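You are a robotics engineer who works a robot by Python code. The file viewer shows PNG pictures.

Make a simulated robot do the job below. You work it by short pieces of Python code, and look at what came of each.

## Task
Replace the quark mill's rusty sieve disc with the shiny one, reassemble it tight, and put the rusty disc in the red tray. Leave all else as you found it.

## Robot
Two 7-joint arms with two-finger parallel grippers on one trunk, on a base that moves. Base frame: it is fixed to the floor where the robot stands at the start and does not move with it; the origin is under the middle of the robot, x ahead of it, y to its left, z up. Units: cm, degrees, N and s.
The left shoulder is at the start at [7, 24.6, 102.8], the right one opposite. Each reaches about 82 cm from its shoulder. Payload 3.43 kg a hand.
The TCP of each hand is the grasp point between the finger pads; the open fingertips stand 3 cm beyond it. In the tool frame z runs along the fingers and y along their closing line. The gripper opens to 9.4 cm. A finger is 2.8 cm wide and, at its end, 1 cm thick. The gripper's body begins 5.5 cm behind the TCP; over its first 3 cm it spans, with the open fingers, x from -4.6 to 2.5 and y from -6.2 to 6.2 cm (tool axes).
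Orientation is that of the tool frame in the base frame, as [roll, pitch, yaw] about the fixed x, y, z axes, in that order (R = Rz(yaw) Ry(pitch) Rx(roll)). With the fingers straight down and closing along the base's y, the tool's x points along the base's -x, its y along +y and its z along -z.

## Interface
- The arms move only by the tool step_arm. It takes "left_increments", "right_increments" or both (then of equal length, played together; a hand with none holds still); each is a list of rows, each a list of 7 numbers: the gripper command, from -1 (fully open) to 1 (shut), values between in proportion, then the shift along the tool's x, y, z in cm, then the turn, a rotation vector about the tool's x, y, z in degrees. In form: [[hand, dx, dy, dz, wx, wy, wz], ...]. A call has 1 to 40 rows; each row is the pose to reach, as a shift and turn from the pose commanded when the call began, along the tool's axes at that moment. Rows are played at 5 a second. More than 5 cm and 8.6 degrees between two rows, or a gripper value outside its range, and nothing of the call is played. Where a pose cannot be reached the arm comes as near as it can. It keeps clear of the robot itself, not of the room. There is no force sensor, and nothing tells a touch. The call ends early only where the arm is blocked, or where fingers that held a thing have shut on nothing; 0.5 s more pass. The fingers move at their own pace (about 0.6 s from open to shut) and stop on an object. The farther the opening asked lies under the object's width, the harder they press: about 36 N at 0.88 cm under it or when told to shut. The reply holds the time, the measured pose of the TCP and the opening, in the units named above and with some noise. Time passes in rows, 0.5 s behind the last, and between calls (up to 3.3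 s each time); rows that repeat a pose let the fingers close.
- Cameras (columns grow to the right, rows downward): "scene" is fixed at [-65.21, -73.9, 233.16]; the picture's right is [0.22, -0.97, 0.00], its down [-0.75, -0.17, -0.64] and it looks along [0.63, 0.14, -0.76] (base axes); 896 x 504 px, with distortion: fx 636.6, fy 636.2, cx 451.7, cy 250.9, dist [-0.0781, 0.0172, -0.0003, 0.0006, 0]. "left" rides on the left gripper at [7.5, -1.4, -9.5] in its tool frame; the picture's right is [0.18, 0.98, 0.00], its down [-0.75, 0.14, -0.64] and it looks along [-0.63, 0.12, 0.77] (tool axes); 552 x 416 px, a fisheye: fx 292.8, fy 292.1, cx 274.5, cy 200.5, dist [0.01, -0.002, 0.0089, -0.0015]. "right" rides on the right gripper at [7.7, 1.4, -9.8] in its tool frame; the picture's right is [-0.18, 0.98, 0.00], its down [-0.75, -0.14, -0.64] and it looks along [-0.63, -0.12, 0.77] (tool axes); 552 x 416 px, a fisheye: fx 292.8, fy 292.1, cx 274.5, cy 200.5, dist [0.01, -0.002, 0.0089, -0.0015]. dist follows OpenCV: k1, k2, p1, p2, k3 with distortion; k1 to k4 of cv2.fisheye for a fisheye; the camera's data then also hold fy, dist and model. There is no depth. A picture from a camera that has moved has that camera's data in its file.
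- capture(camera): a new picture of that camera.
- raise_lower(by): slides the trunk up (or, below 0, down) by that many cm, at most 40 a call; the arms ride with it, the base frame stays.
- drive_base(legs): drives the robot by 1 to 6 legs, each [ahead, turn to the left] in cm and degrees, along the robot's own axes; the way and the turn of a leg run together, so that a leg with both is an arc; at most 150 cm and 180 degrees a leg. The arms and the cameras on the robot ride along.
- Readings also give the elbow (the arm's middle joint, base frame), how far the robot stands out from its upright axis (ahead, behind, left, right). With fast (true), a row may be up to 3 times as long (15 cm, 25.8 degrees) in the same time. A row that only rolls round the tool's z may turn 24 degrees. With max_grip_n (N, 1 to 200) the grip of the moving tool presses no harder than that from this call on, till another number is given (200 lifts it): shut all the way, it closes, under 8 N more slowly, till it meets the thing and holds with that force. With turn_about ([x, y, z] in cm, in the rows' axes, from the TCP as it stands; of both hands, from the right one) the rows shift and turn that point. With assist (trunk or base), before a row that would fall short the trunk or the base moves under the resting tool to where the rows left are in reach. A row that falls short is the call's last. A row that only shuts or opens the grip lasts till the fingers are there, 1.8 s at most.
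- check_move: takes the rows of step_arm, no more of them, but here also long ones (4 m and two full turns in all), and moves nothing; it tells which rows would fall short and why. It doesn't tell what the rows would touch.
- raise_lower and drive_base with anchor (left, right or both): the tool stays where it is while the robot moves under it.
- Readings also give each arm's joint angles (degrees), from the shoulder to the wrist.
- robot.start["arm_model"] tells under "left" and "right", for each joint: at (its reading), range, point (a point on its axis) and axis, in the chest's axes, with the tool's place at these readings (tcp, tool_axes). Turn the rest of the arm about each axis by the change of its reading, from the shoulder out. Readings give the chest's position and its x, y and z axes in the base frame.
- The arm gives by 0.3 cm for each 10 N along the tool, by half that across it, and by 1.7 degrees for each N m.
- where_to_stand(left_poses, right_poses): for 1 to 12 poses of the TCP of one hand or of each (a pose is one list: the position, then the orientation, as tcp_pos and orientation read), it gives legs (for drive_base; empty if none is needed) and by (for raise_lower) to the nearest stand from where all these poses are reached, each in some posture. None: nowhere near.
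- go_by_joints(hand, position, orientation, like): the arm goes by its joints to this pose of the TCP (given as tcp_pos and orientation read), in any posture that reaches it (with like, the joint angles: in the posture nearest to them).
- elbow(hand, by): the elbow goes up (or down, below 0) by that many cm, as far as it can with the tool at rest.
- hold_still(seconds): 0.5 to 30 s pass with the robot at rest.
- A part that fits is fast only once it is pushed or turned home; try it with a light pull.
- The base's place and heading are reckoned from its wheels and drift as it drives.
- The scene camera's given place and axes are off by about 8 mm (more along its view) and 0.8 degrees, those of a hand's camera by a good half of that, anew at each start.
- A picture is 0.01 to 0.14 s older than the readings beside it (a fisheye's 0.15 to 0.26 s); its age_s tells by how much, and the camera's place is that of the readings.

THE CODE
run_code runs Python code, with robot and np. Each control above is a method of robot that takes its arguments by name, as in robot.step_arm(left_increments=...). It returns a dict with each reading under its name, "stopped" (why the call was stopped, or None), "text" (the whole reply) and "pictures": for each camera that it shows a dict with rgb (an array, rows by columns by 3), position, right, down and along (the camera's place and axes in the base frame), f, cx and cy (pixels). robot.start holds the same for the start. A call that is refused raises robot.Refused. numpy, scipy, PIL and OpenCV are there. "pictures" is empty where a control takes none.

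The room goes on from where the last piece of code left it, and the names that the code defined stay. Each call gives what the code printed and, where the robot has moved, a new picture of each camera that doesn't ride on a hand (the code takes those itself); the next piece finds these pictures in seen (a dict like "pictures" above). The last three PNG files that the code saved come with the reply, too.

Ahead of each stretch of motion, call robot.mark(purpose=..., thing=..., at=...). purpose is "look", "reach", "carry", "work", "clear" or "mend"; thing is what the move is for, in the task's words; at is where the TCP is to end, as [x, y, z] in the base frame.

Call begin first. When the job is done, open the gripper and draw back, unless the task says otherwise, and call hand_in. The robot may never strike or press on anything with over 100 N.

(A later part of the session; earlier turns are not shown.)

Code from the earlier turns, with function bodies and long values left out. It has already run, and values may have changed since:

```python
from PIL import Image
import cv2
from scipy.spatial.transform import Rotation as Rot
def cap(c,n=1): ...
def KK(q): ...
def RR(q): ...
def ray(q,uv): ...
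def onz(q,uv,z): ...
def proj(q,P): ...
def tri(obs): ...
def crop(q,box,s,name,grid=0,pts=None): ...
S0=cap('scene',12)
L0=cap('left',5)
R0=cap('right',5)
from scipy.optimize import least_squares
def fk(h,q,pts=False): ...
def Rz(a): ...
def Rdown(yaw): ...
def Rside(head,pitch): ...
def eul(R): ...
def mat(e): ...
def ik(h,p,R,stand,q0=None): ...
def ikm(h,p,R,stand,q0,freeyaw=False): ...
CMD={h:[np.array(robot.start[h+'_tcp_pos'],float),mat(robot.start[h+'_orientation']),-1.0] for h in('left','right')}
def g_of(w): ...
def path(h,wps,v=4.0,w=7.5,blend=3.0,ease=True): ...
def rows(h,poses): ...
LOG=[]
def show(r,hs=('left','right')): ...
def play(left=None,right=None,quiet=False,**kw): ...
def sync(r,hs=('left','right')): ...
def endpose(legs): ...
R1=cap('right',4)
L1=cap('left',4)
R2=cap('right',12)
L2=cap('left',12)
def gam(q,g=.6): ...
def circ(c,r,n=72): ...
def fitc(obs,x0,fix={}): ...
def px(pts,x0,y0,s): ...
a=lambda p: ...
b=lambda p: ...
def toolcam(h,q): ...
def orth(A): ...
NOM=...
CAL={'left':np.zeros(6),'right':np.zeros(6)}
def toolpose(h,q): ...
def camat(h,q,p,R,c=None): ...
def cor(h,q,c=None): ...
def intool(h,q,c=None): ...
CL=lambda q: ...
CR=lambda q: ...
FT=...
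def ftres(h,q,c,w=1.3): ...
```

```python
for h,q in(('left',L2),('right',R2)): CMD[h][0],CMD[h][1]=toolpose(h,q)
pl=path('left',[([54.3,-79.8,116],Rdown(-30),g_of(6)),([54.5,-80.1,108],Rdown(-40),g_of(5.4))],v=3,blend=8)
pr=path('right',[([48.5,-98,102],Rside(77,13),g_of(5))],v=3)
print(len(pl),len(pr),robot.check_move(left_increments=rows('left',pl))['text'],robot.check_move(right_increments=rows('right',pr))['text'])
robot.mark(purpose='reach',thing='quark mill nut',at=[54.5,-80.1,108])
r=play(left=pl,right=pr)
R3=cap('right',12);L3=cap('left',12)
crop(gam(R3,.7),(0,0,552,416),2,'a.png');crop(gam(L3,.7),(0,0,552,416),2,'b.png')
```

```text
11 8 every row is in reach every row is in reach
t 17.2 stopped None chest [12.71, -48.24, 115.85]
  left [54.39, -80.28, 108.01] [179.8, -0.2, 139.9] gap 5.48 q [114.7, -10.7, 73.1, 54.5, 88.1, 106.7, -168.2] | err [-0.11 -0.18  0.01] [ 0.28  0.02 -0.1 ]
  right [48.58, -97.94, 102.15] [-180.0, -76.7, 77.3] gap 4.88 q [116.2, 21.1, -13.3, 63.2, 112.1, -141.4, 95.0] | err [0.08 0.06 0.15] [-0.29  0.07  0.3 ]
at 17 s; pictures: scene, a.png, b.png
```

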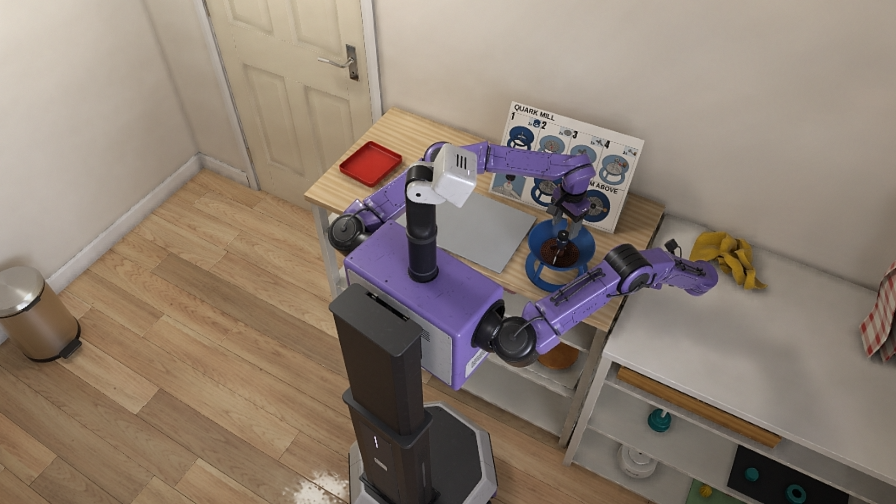

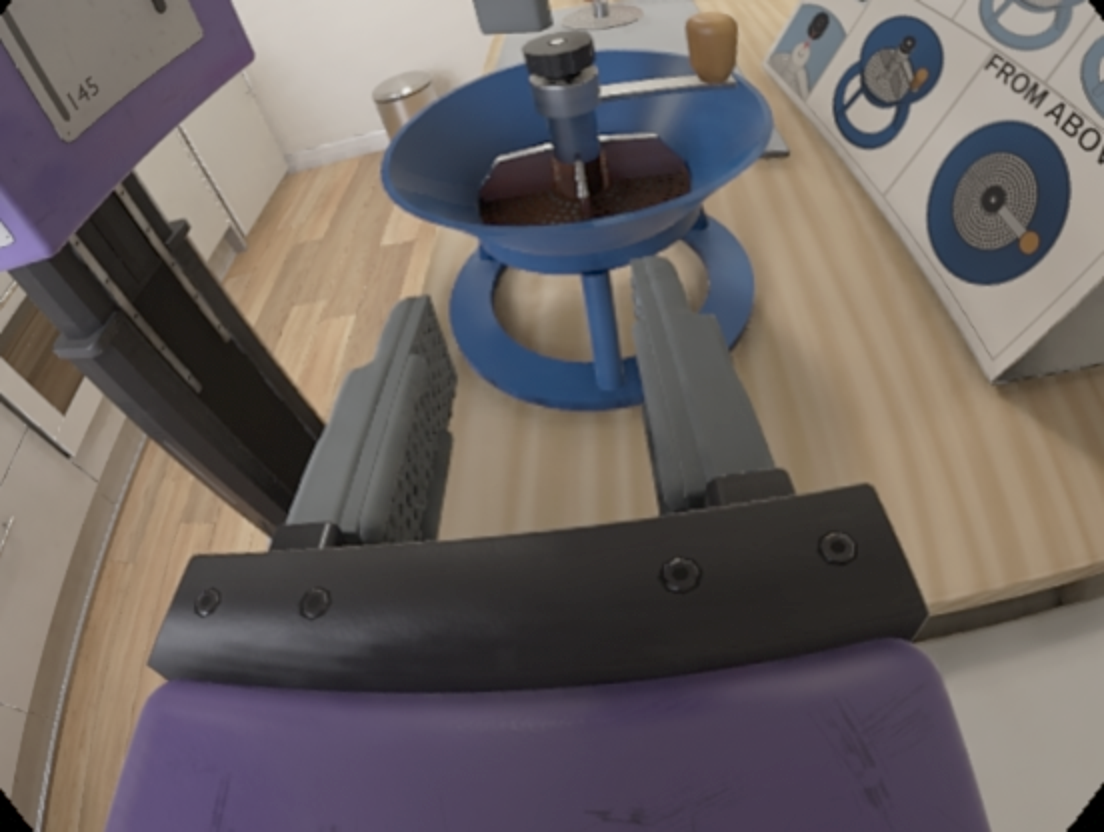

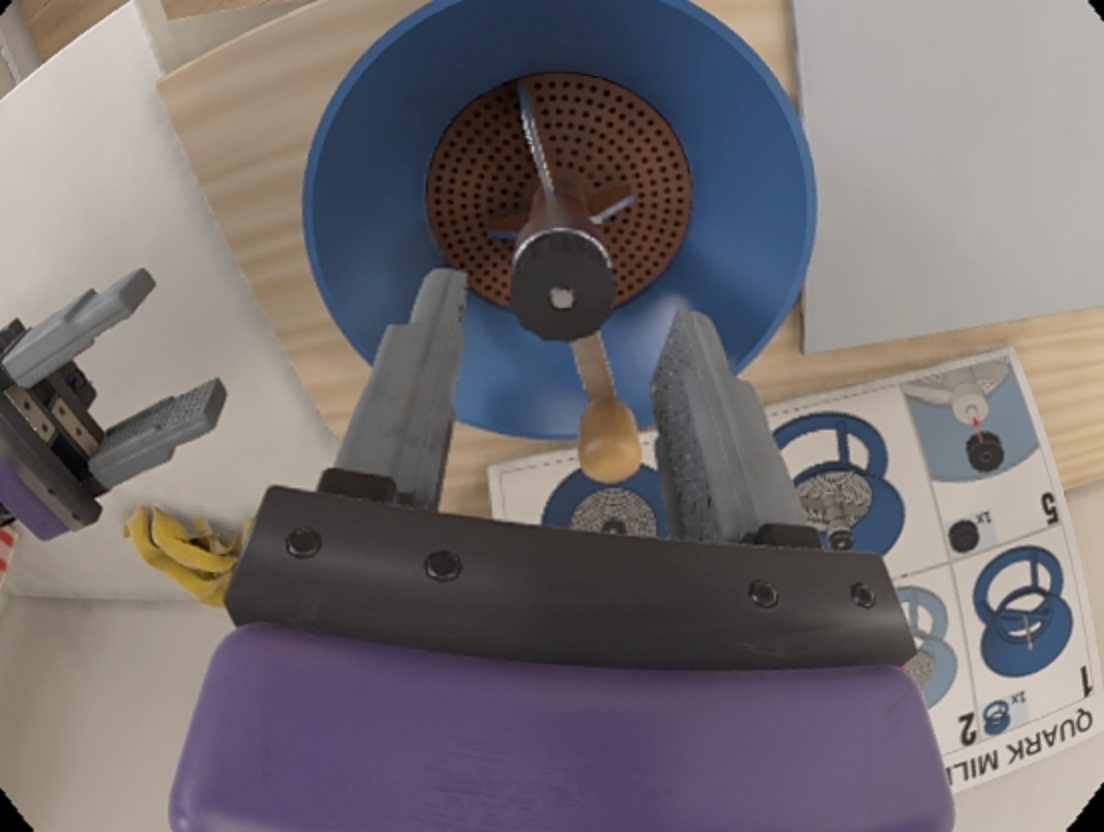

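```python
crop(gam(R3,.65),(230,0,380,115),10,'a.png',10);crop(gam(L3,.65),(205,25,355,250),6,'b.png',10)
crop(gam(R3,.7),(180,110,390,215),7,'c.png',10)
```

```text
at 17 s; pictures: a.png, b.png, c.png
```

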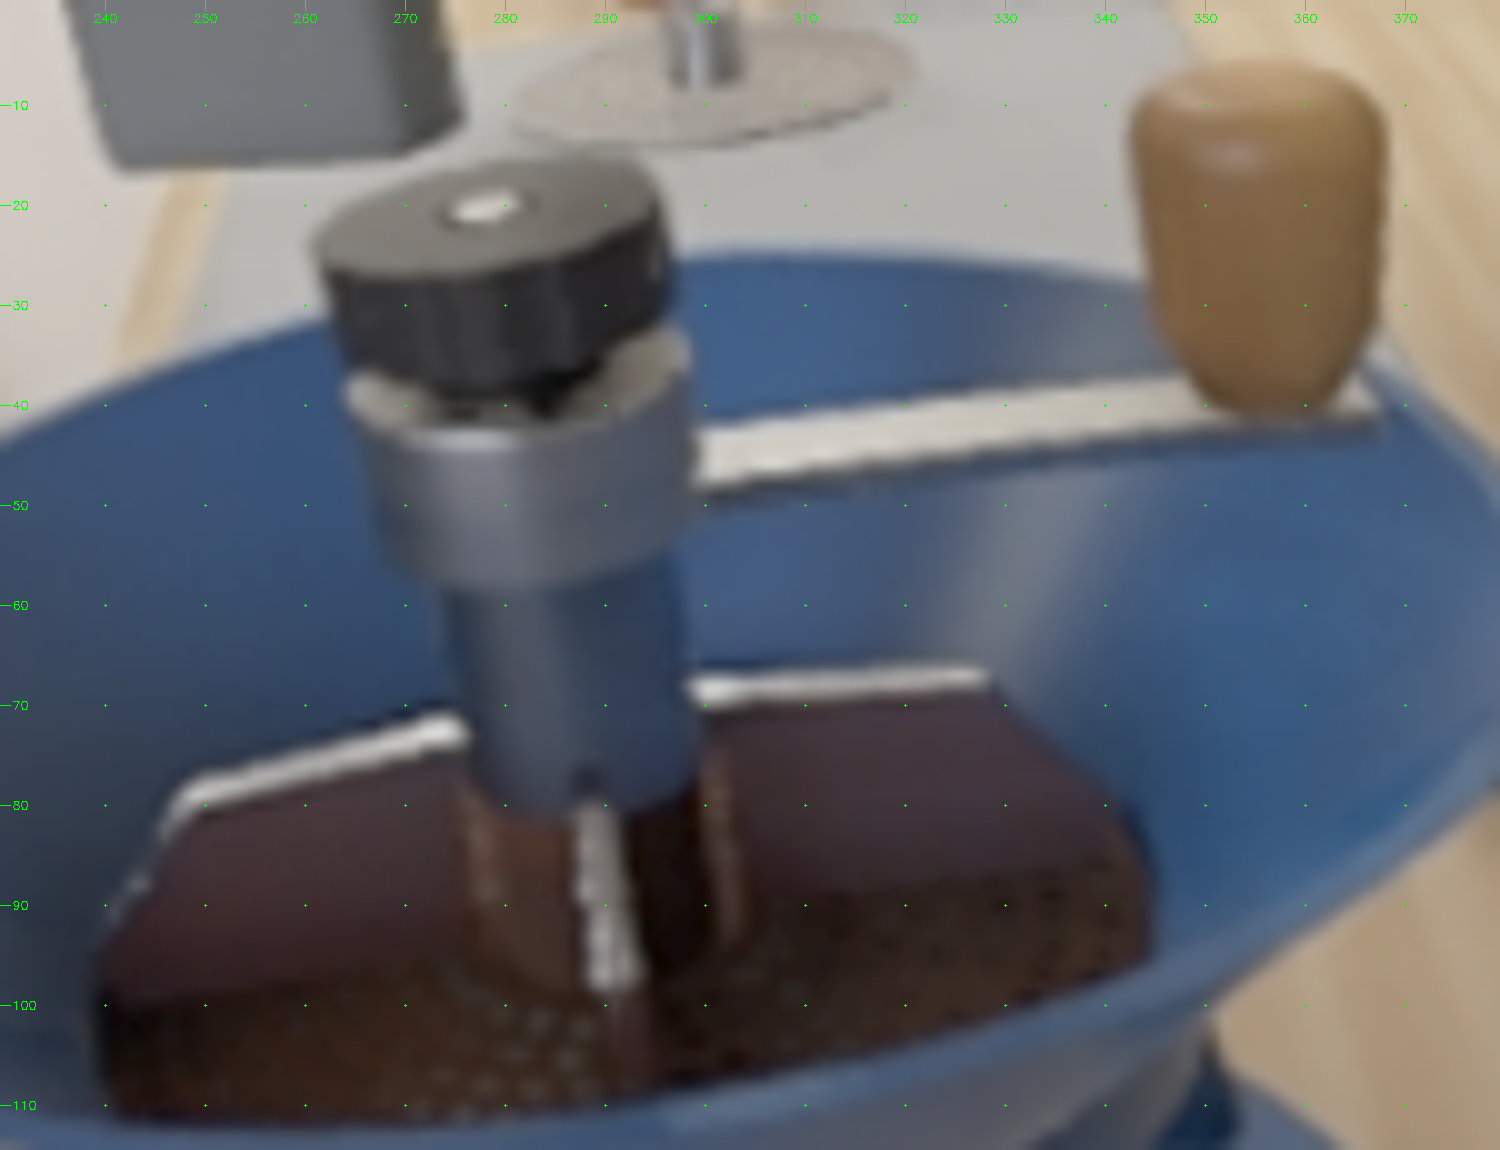

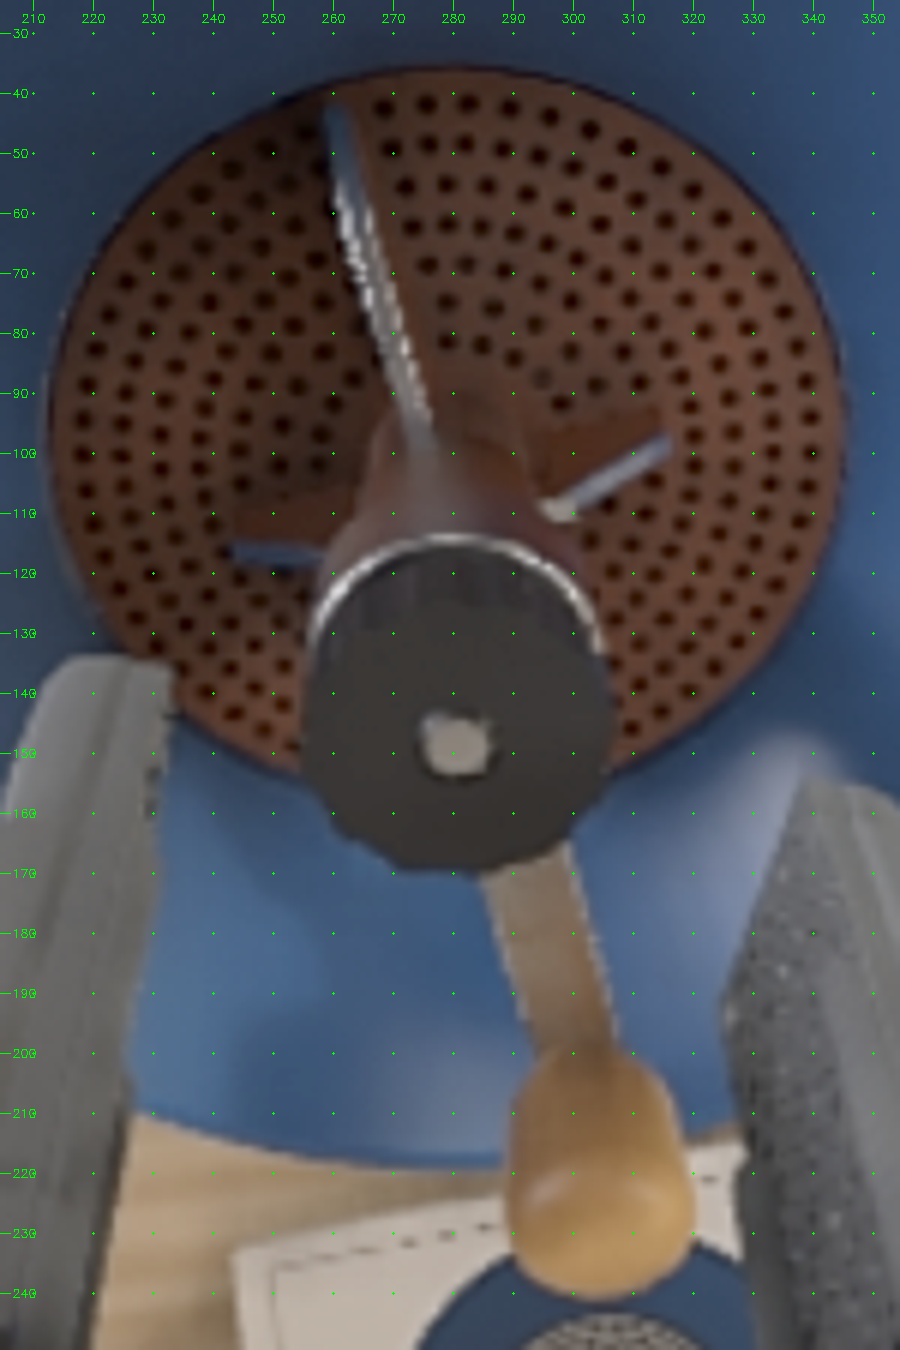

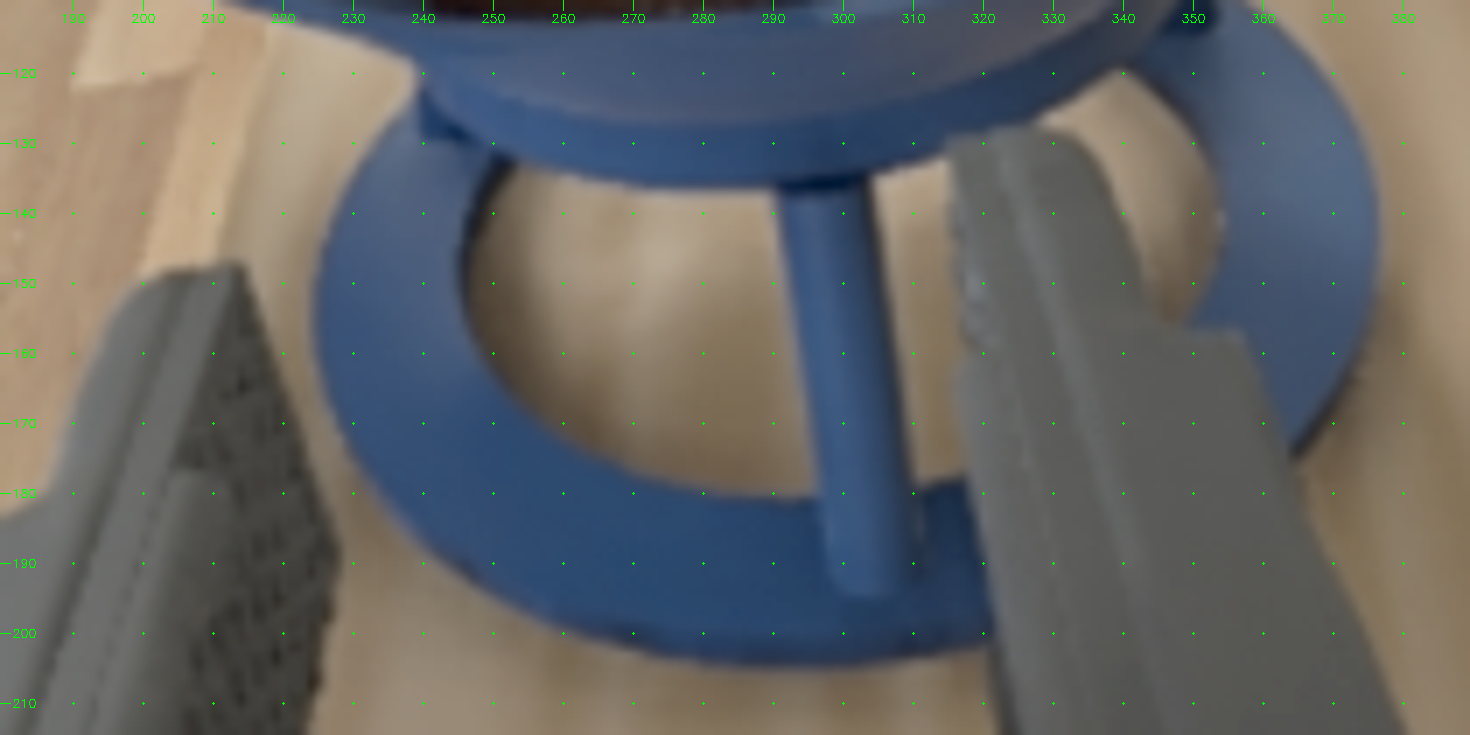

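```python
from scipy.ndimage import map_coordinates, gaussian_filter1d
def edges(q,c,r,angs,feat,w=6,sign=0,thr=0):
    out=[];F=feat(q['rgb'].astype(float))
    for a_ in np.radians(angs):
        d=np.array([np.cos(a_),np.sin(a_),0]);t=np.array([-d[1],d[0],0]);P=np.array(c)+r*d
        u=proj(q,P);tt=proj(q,P+.01*t)-u;n=np.array([tt[1],-tt[0]]);n/=np.linalg.norm(n)
        if n@(proj(q,P+.01*d)-u)<0:n=-n
        s=np.arange(-w,w+.01,.1);uv=u+s[:,None]*n
        if uv.min()<1 or uv[:,0].max()>550 or uv[:,1].max()>414: continue
        v=map_coordinates(F,[uv[:,1],uv[:,0]],order=1);g=gaussian_filter1d(v,6,order=1)*10
        g=np.abs(g) if sign==0 else g*sign
        i=g.argmax()
        if g[i]>thr and 3<i<len(s)-4: out.append(uv[i])
    return np.array(out)
red=lambda I:I[...,0];gray=lambda I:I.mean(2);rb=lambda I:I[...,0]-I[...,2]
V={'L2':('left',L2),'L3':('left',L3),'R2':('right',R2),'R3':('right',R3)}
PTS={'tip':{'R2':(403.2,38.5),'L2':(220,117.3),'L3':(280.8,149.2),'R3':(278.2,20.2)},
 'matBR':{'L2':(299,158.3),'L3':(402,176.2),'R3':(393.8,75.3)},'matFR':{'R2':(304.5,61.5),'L2':(310.5,35)},
 'shBR':{'L3':(243.3,232.5),'R2':(522.3,165.3),'R3':(495.8,189.3)}}
for k,o in PTS.items(): print(k,tri([(cor(*V[v]),uv) for v,uv in o.items()]))
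RIM={v:edges(cor(*V[v]),[54.5,-80.1,98.8],9.55,np.arange(0,360,10),red,6,1,10) for v in V}
ims=[]
for v in V:
    im=V[v][1]['rgb'].copy()
    for u in RIM[v]: cv2.circle(im,tuple(np.round(u).astype(int)),1,(255,0,255),-1)
    ims.append(im)
Image.fromarray(np.vstack([np.hstack(ims[:2]),np.hstack(ims[2:])])).save('a.png')
FTO=[('left',9.4,[(195.7,131),(195,170),(371,161.5),(355.5,197)]),('right',9.4,[(173.5,154.5),(191.7,194.5),(360.3,124.5),(361,165)]),
     ('left',5.46,[(233.3,135.6),None,(338,154.3),(324.5,191.5)]),('right',4.9,[(214.3,147),(228.3,188.5),(314.7,129.5),None])]
def ba():
    names=list(PTS);P0=np.concatenate([tri([(cor(*V[v]),uv) for v,uv in PTS[k].items()])[0] for k in names])
    def f(x):
        c={'left':x[:6],'right':x[6:12]};w=x[12];rim=x[13:17];P=x[17:].reshape(-1,3)
        C={v:cor(V[v][0],V[v][1],c[V[v][0]]) for v in V};res=[]
        for k,p in zip(names,P):
            for v,uv in PTS[k].items(): res.append((proj(C[v],p)-uv)/.5)
        for v,uv in RIM.items():
            Q=onz(C[v],uv,rim[2]);d=Q[:,:2]-rim[:2];d/=np.linalg.norm(d,axis=1)[:,None];Q[:,:2]=rim[:2]+d*rim[3]
            res.append((proj(C[v],Q)-uv).ravel()/1.2)
        for h,g,uvs in FTO:
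            for p,uv in zip([[w,-g/2,3],[-w,-g/2,3],[w,g/2,3],[-w,g/2,3]],uvs):
                if uv: res.append((proj(intool(h,L2,c[h]),p)-uv)/1.)
        res.append(x[:12]/.45);res.append((P[0,:2]-rim[:2])/.05)
        return np.concatenate(res)
    s=least_squares(f,np.r_[CAL['left'],CAL['right'],1.26,54.5,-80.1,98.8,9.55,P0],loss='soft_l1')
    CAL['left'],CAL['right']=s.x[:6],s.x[6:12]
    print(CAL,'w',s.x[12],'rim',s.x[13:17]);
    for k,o in PTS.items(): print(k,tri([(cor(*V[v]),uv) for v,uv in o.items()]))
    w=s.x[12]
    for h,g,uvs in FTO: print(h,[np.round(proj(intool(h,L2),p)-uv,1) for p,uv in zip([[w,-g/2,3],[-w,-g/2,3],[w,g/2,3],[-w,g/2,3]],uvs) if uv])
    return s
s=ba()
```

```text
tip (array([ 54.39, -80.21, 103.05]), [array([ 2.9, -1. ]), array([-0.6, -2.1]), array([ 1.8, -1.4]), array([0.3, 0. ])])
matBR (array([ 73.08, -71.81,  88.18]), [array([-0.5, -0.8]), array([ 1., -0.]), array([ 0.9, -0.3])])
matFR (array([ 48.51, -64.47,  88.05]), [array([ 1.6, -0.4]), array([-0. , -1.6])])
shBR (array([ 71.55, -95.68,  88.19]), [array([-0.,  0.]), array([ 0.6, -0.5]), array([-0.8,  0.9])])
{'left': array([ 0.78, -0.42, -0.68,  0.6 ,  0.16,  0.04]), 'right': array([-0.11,  0.22,  0.16, -0.63,  0.05, -0.01])} w 1.2660487604442496 rim [ 54.42 -80.33  99.16   9.4 ]
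tip (array([ 54.4 , -80.29, 103.1 ]), [array([ 1.9, -0.5]), array([ 0. , -1.2]), array([ 0.5, -0.2]), array([-0.4,  0.3])])
matBR (array([ 73.02, -72.01,  88.23]), [array([-0.2, -0.2]), array([0.5, 0.8]), array([-0.3,  0.4])])
matFR (array([ 48.52, -64.68,  88.27]), [array([ 0.5, -0.1]), array([ 0. , -0.5])])
shBR (array([ 71.57, -95.86,  88.25]), [array([0.2, 1.1]), array([-0.3, -0.2]), array([-0.9,  1. ])])
left [array([-0.2, -0.3]), array([-1. ,  1.2]), array([ 0.1, -0.7]), array([ 0.1, -0.6])]
right [array([1.2, 0.8]), array([-0.5, -1.5]), array([-0.3, -1.3]), array([0.1, 1.2])]
left [array([0.2, 0.5]), array([-0.6, -0.3]), array([-0.4, -0.3])]
right [array([ 1.1, -0.3]), array([ 0.8, -1.9]), array([-0.4, -0. ])]
at 17 s; pictures: a.png
```

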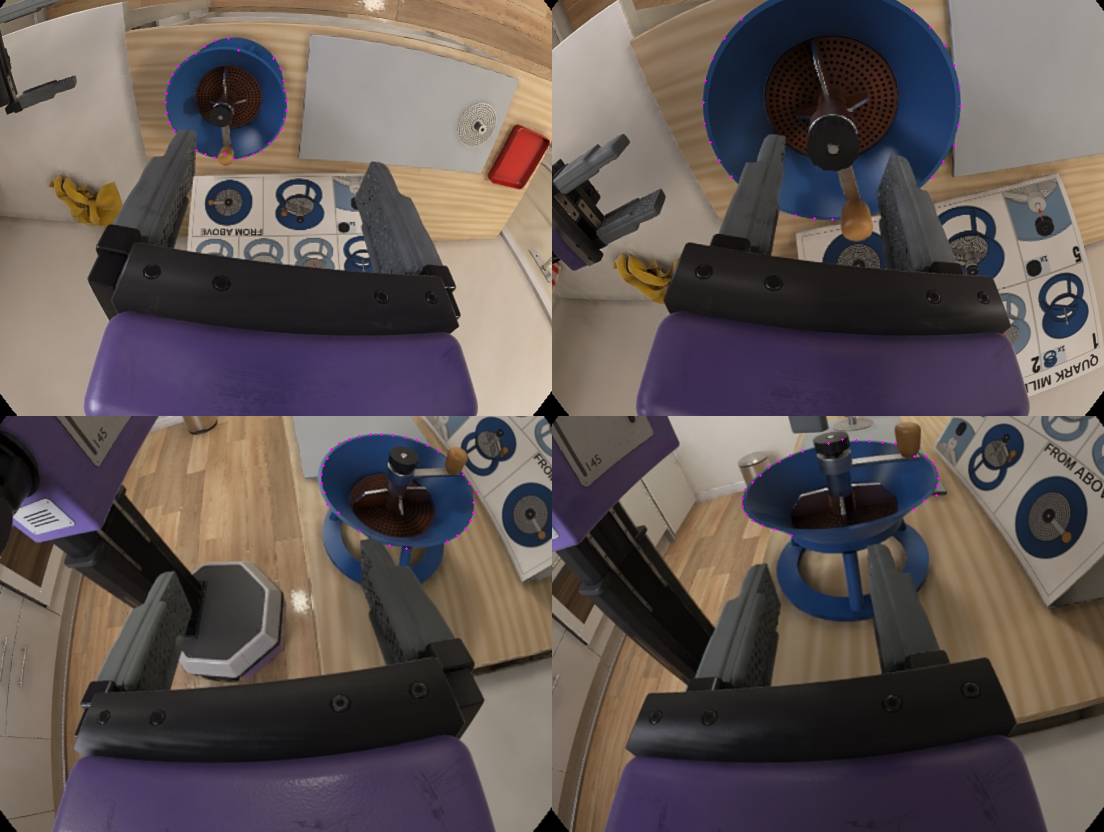

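```python
M=np.array([54.4,-80.3])
def oncyl(q,uv,c,r):
    d=ray(q,uv);o=q['position'];A=d[:2]@d[:2];B=2*d[:2]@(o[:2]-c);C=(o[:2]-c)@(o[:2]-c)-r*r
    return o+d*(-B-np.sqrt(max(B*B-4*A*C,0)))/(2*A)
def sil(q,uv,c):
    d=ray(q,uv);o=q['position'];t=-(d[:2]@(o[:2]-c))/(d[:2]@d[:2]);P=o+t*d
    e=P[:2]-c;return round(float((d[0]*e[1]-d[1]*e[0])/np.linalg.norm(d[:2])),2),round(float(P[2]),2)
q=CR(R3);a=lambda p:px(p,230,0,10)
for n,l,r_ in [('nut',(316,270),(668,230)),('crank',(362,470),(692,400)),('wiper',(452,670),(688,630)),('knob',(1130,150),(1388,150))]: print(n,sil(q,a(l),M),sil(q,a(r_),M))
for n,p,r_ in [('nut top',(495,268),1.5),('nut bot',(510,397),1.5),('crank top',(515,437),1.5),('crank bot',(535,587),1.5),('wiper hub bot',(560,817),1.1),('disc hub bot',(575,992),1.1)]: print(n,oncyl(q,a(p),M,r_))
print('left finger tip seen from R3',onz(q,a([(115,175),(405,162),(466,125)]),105.0))
p,R=toolpose('left',L3);print(p,eul(R),p+np.array([[1.27,-3.7,3],[-1.27,-3.7,3],[-1.27,-2.73,3]])@R.T)
c=lambda p:px(p,180,110,7)
print('ring outer',fitc([(q,c([(312,320),(345,180),(360,465),(1380,230),(1340,90),(1340,385)]))],[54,-80,88.4,9],{2:88.4}))
print('ring inner',fitc([(q,c([(462,290),(520,410),(650,478),(800,497),(1222,200),(1205,295)]))],[54,-80,88.6,9],{2:88.6}))
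print('foot front',onz(q,c((872,598)),88.6),'bowl bottom',oncyl(q,c((720,192)),M,6.0))
for r_ in (6,6.3,6.6): print('leg top',oncyl(q,c((823,195)),M,r_))
print('leg pts',tri([(q,c((823,195))),(CR(R2),(406,132))]))
b=lambda p:px(p,205,25,6);ql=CL(L3)
print('knob',tri([(q,a((1258,95))),(ql,b((602,1225))),(CR(R2),(457.5,36.5)),(CL(L2),(225,158.3))]))
print('disc',fitc([(ql,b([(450,68),(50,420),(845,410),(170,170),(740,175),(200,728),(720,705),(640,755)])),(CR(R2),px([(520,333),(275,500),(872,600),(630,779),(400,715),(350,385),(800,725)],310,10,7))],[54,-80,95,5.6]))
print('arm',onz(ql,b([(527,860),(575,1035)]),100.5),'blade',onz(ql,b([(335,105)]),96),onz(ql,b([(420,430)]),97.5))
```

```text
nut (1.56, 102.84) (-1.58, 102.65)
crank (1.54, 100.77) (-1.56, 100.92)
wiper (1.11, 98.46) (-1.2, 98.49)
knob (-5.66, 103.28) (-7.83, 103.48)
nut top [ 54.06 -81.76 103.03]
nut bot [ 53.98 -81.74 101.8 ]
crank top [ 53.96 -81.73 101.41]
crank bot [ 53.9  -81.71  99.89]
wiper hub bot [ 53.84 -81.25  97.17]
disc hub bot [ 53.69 -81.14  95.06]
left finger tip seen from R3 [[ 51.04 -82.73 105.  ]
 [ 52.92 -84.44 105.  ]
 [ 53.55 -83.86 105.  ]]
[ 54.33 -80.26 107.97] [179.83  -0.07 139.89] [[ 50.98 -82.26 104.97]
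 [ 52.92 -83.9  104.96]
 [ 53.55 -83.15 104.97]]
ring outer (array([ 54.49, -80.02,  88.4 ,   9.24]), 0.033)
ring inner (array([ 54.42, -80.35,  88.6 ,   6.49]), 0.03)
foot front [ 52.17 -88.46  88.6 ] bowl bottom [ 51.67 -85.64  94.21]
leg top [ 52.91 -86.11  94.03]
leg top [ 52.84 -86.4   94.29]
leg top [ 52.78 -86.7   94.55]
leg pts (array([ 52.75, -86.29,  94.03]), [array([-1. ,  1.7]), array([ 0.8, -1.2])])
knob (array([ 61.09, -81.91, 103.19]), [array([-1.2,  1.4]), array([1.1, 1.2]), array([ 1. , -0.5]), array([-0.2, -0.4])])
disc (array([ 54.27, -80.29,  95.15,   5.51]), 0.097)
arm [[ 57.46 -81.03 100.5 ]
 [ 60.16 -81.73 100.5 ]] blade [ 49.18 -79.03  96.  ] [ 53.03 -80.01  97.5 ]
at 17 s; pictures: none, as the robot has not moved
```

```python
Rleg=Rside(75,23);legmid=np.r_[M+6.65*np.array([np.cos(np.radians(-105)),np.sin(np.radians(-105))]),91.4]
pleg=legmid-1.5*Rleg[:,2]
robot.mark(purpose='reach',thing='quark mill leg, to steady the mill',at=pleg.tolist())
r=play(right=path('right',[(pleg-6*Rleg[:,2],Rleg,g_of(3.8)),(pleg,Rleg,g_of(3.2))],v=2.5,blend=3))
R4=cap('right',8)
legpts=[np.r_[M+rr*np.array([np.cos(np.radians(-105)),np.sin(np.radians(-105))]),zz] for rr,zz in zip(np.linspace(7.85,5.5,15),np.linspace(88.6,94.1,15))]
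crop(gam(R4,.7),(150,40,420,290),5,'a.png',10,proj(CR(R4),legpts))
p,R=toolpose('right',R4);print(p,eul(R),eul(Rleg))
```

```text
t 19.6 stopped None chest [12.71, -48.18, 115.81]
  right [52.37, -88.1, 92.23] [179.4, -67.2, 75.5] gap 3.1 q [110.7, -1.2, -21.8, 76.7, 116.1, -119.0, 68.5] | err [ 0.05 -0.04  0.24] [ 0.13 -0.28 -0.05]
[ 52.17 -88.13  92.19] [179.61 -67.13  75.3 ] [180. -67.  75.]
at 20 s; pictures: scene, a.png
```

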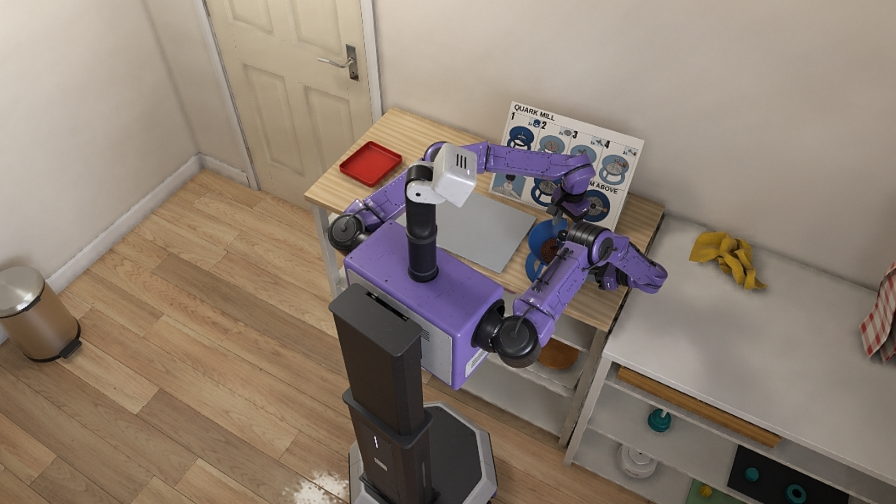

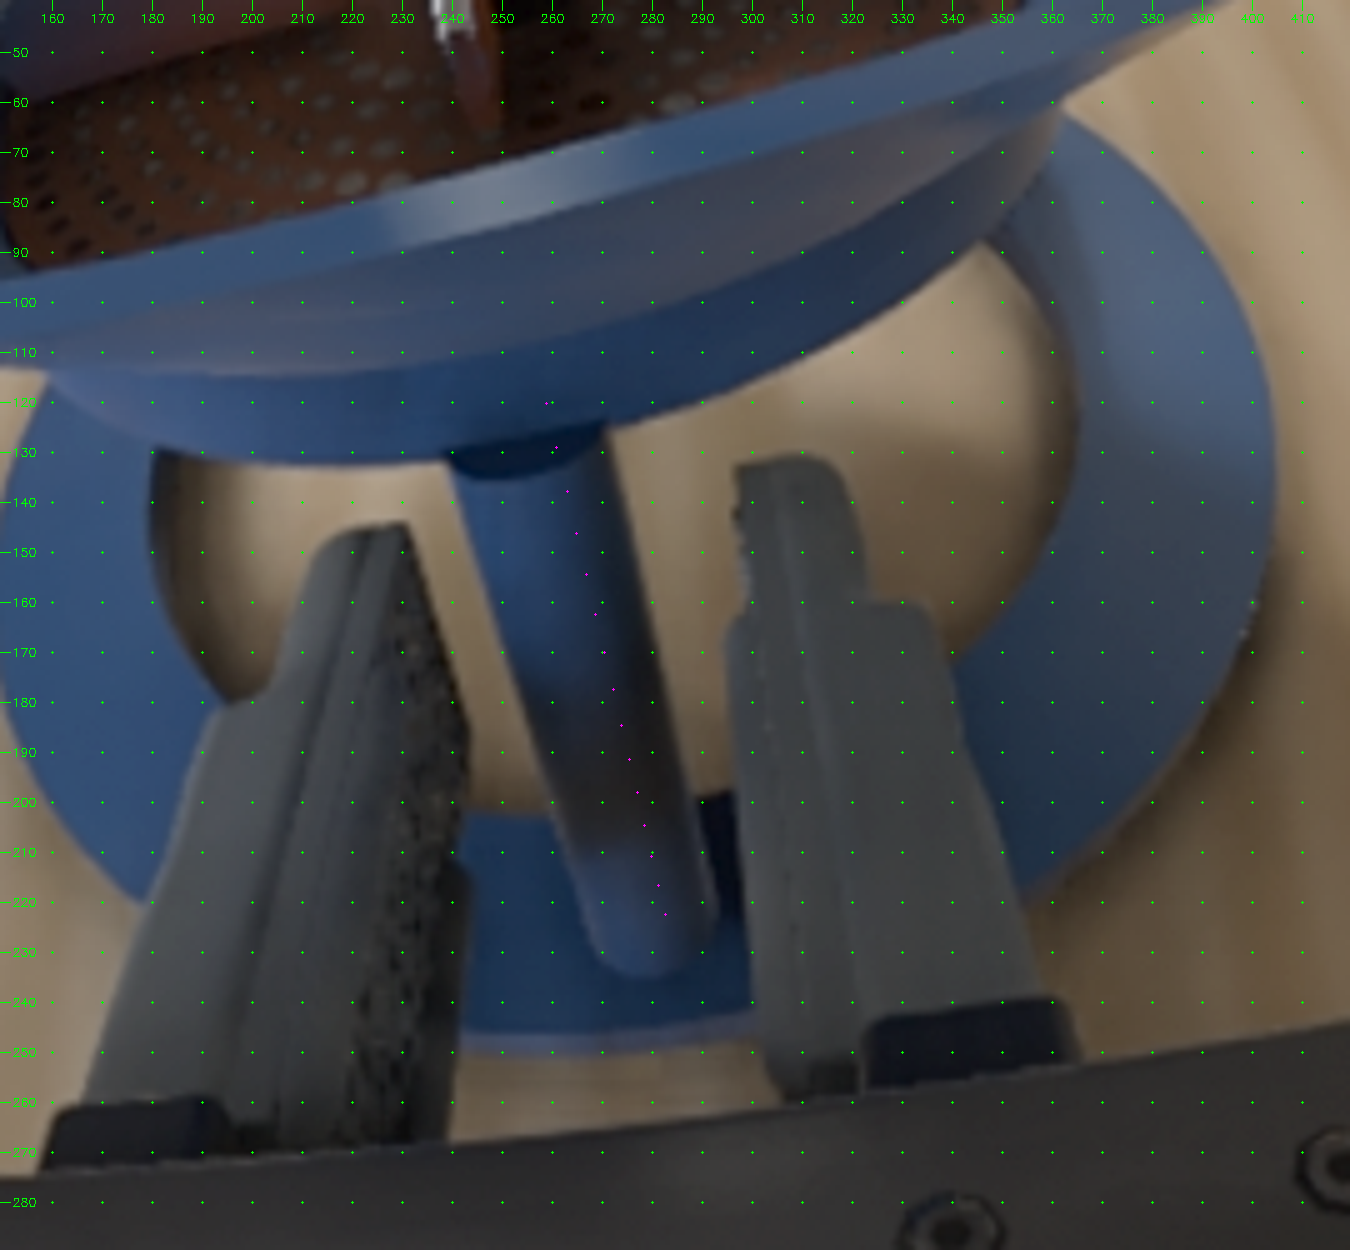

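```python
t=intool('right',R4);e=onz(t,[(256.5,135),(265.5,168),(277,215)],1.5);print(e)
dy=float(np.clip(e[1,1],-.2,.2))
p=CMD['right'][0]+dy*Rleg[:,1]
robot.mark(purpose='reach',thing='quark mill leg, to steady the mill',at=p.tolist())
r=play(right=[(p,Rleg,g_of(2)),(p,Rleg,1),(p,Rleg,1)],max_grip_n=30)
R5=cap('right',8);L5=cap('left',12)
crop(gam(R5,.7),(0,0,552,416),2,'a.png')
crop(gam(L5,.65),(205,25,355,250),6,'b.png',10,proj(CL(L5),np.vstack([circ([*M,103.05],1.57),circ([*M,95.15],5.5),[[*M,103.1]]])))
for h,q in(('left',L5),('right',R5)):p,R=toolpose(h,q);print(p,eul(R))
```

```text
[[ 2.21 -0.09  1.5 ]
 [ 0.49 -0.05  1.5 ]
 [-2.46 -0.06  1.5 ]]
t 20.8 stopped None chest [12.7, -48.18, 115.81]
  right [52.4, -88.13, 92.21] [179.2, -67.2, 75.6] gap 1.36 q [110.5, -1.1, -21.8, 76.5, 116.0, -119.1, 68.5] | err [ 0.13 -0.09  0.22] [ 0.11 -0.35 -0.14]
[ 54.3  -80.24 107.99] [179.85  -0.05 139.9 ]
[ 52.2  -88.17  92.17] [179.42 -67.14  75.52]
at 21 s; pictures: scene, a.png, b.png
```

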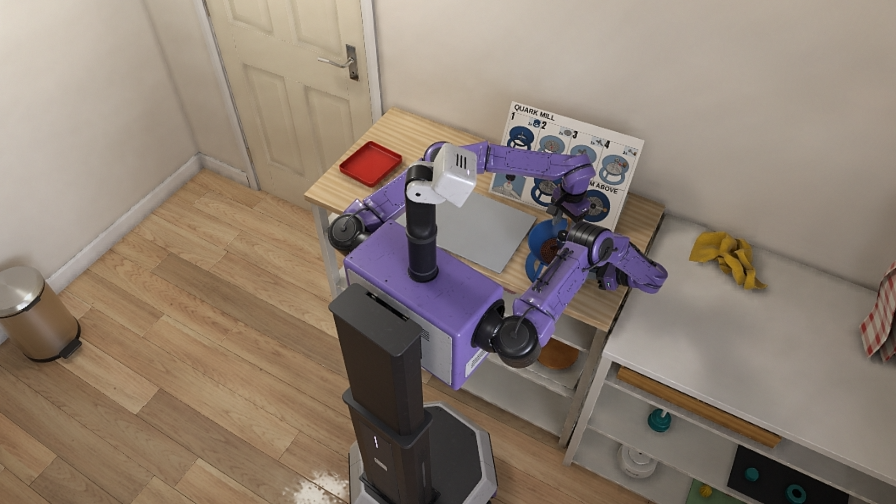

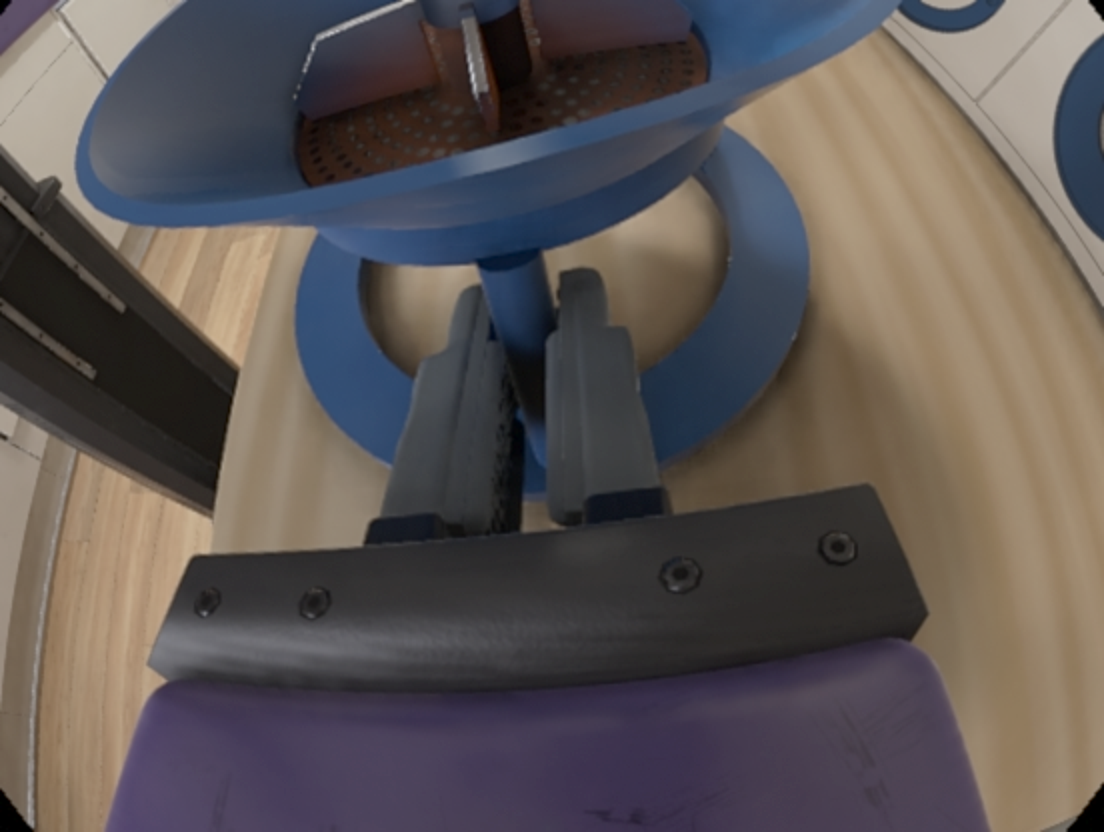

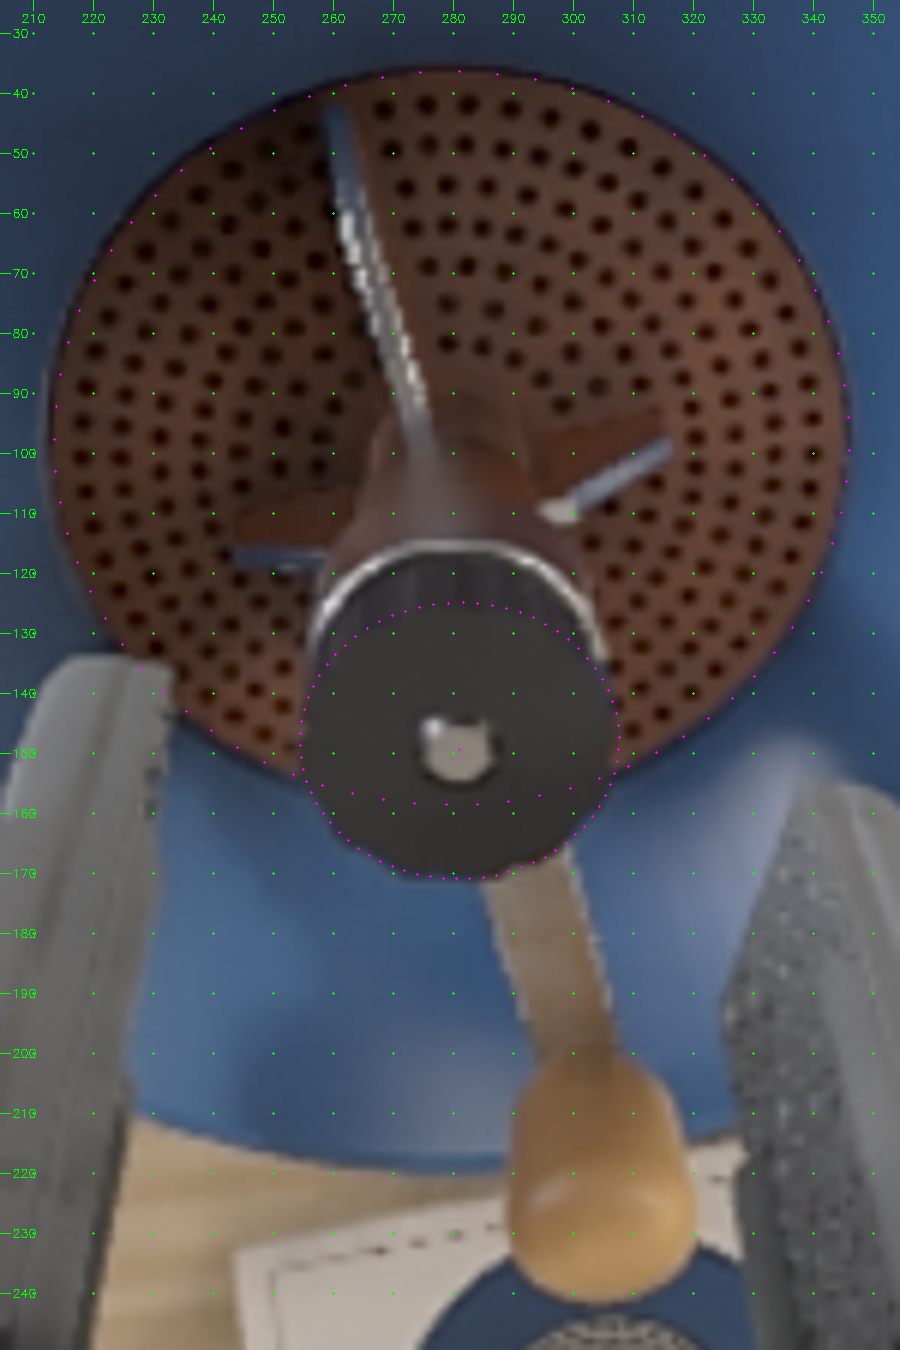

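```python
def tp(h,n=12):
    q=cap(h,n);p,R=toolpose(h,q);return q,p,R
def tilt(R): return np.degrees(-R[:2,2])
def yaw(R): return np.degrees(np.arctan2(-R[1,0],-R[0,0]))
X=np.array([toolpose('left',robot.capture(camera='left')['pictures']['left'])[0] for _ in range(15)]);print(X.mean(0),X.std(0)); print([x['left_tcp_pos'] for x in LOG[-3:]])
CMD['left'][0],CMD['left'][1]=toolpose('left',L5)
M=np.array([54.43,-80.32])
robot.mark(purpose='reach',thing='quark mill nut',at=[*M,104.7])
r=play(left=path('left',[([*M,104.7],Rdown(-42),g_of(4.4))],v=2))
L6,p,R=tp('left');print(p,tilt(R),yaw(R))
crop(gam(L6,.6),(215,100,355,240),9,'b.png',10,proj(CL(L6),np.vstack([circ([*M,103.05],1.57),[[*M,103.1]]])))
```

```text
[ 54.3  -80.24 107.99] [0. 0. 0.]
[[54.39, -80.28, 108.01], [54.37, -80.27, 108.02], [54.37, -80.27, 108.03]]
t 22.4 stopped None chest [12.7, -48.18, 115.81]
  left [54.29, -80.37, 104.75] [-179.9, 0.1, 138.2] gap 4.29 q [111.5, -9.6, 72.8, 57.4, 87.2, 102.3, -166.3] | err [-0.14 -0.05  0.05] [-0.14 -0.01  0.2 ]
[ 54.49 -80.21 104.66] [-0.11  0.17] -41.95015128062504
at 22 s; pictures: scene, b.png
```

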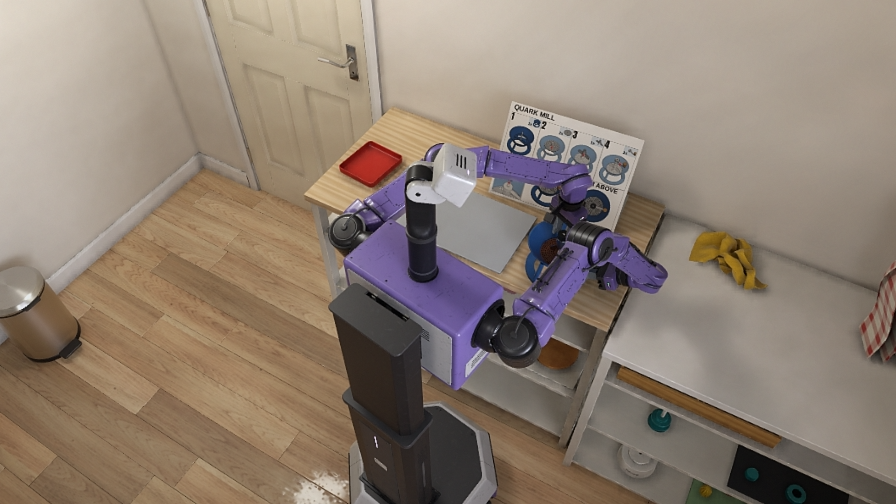

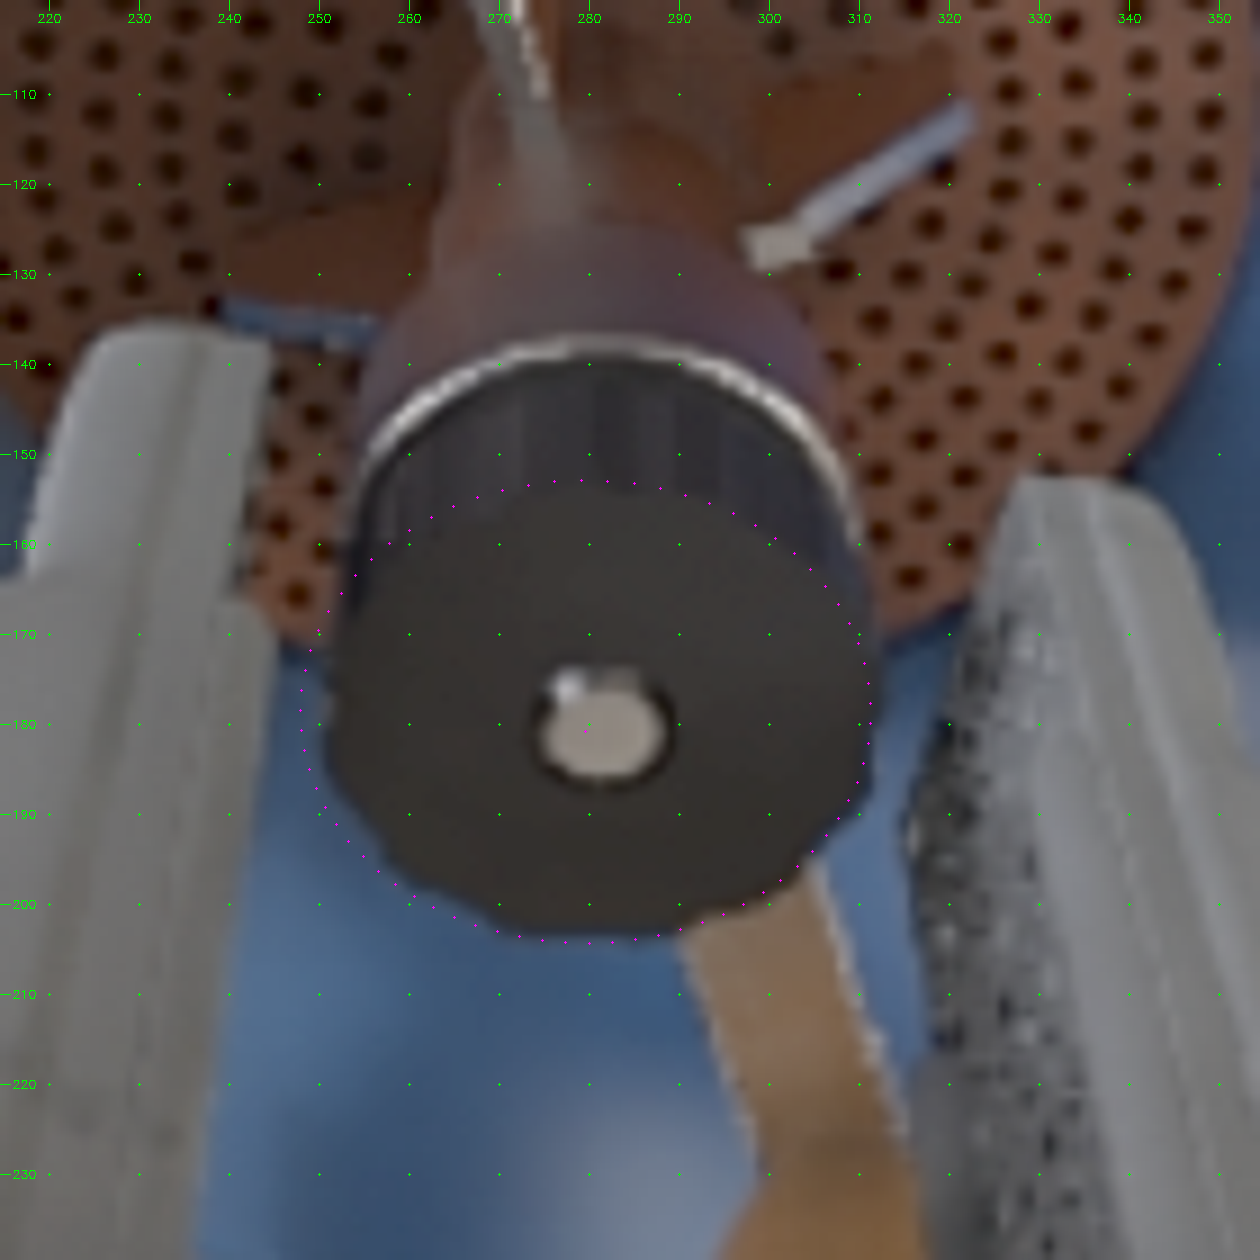

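```python
TL=lambda q:intool('left',q)
print(onz(TL(L6),(281.5,181),1.6),onz(TL(L5),(280.9,150),4.9))
robot.mark(purpose='work',thing='quark mill nut: unscrew',at=[*M,104.75])
p=CMD['left'][0]
r=play(left=[(p,Rdown(-42),1)],max_grip_n=200)
L7=cap('left',8)
def screw(y0,y1,z0,z1,g=1,step=22,first=None,xy=None):
    xy=M if xy is None else xy
    n=int(np.ceil(abs(y1-y0)/step))+1
    sp=np.ones(n);sp[0]=.5;sp[-1]=.5
    s=np.cumsum(sp)/sp.sum()
    return [(np.r_[xy,z0+(z1-z0)*k],Rdown(y0+(y1-y0)*k),g) for k in s]
r=play(left=screw(-42,30,104.7,104.75,step=15))
L8=cap('left',8);R8=cap('right',4)
def side(qs,box,s,name,g=.6,grid=10,pts=None):
    o=[]
    for i,q in enumerate(qs): crop(gam(q,g),box,s,'/tmp/t.bmp',grid,None if pts is None else pts[i]);o.append(np.array(Image.open('/tmp/t.bmp')))
    Image.fromarray(np.hstack(o)).save(name)
side([L7,L8],(225,120,345,230),7,'a.png');side([L8,R8],(0,0,552,416),1.5,'b.png',.7,0)
```

```text
[-0.05 -0.02  1.6 ] [-0.16 -0.    4.9 ]
t 23.0 stopped None chest [12.69, -48.18, 115.81]
  left [54.25, -80.41, 104.76] [-179.9, 0.2, 138.0] gap 3.09 q [111.4, -9.7, 72.8, 57.3, 87.2, 102.3, -166.3] | err [-0.18 -0.09  0.06] [-0.21 -0.08 -0.  ]
t 24.8 stopped None chest [12.69, -48.17, 115.81]
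  left [54.3, -80.16, 104.89] [-180.0, -0.1, -150.2] gap 3.09 q [110.8, -9.3, 73.8, 57.6, 85.6, 103.1, -94.5] | err [-0.13  0.16  0.14] [-0.05  0.09 -0.2 ]
at 25 s; pictures: scene, a.png, b.png
```

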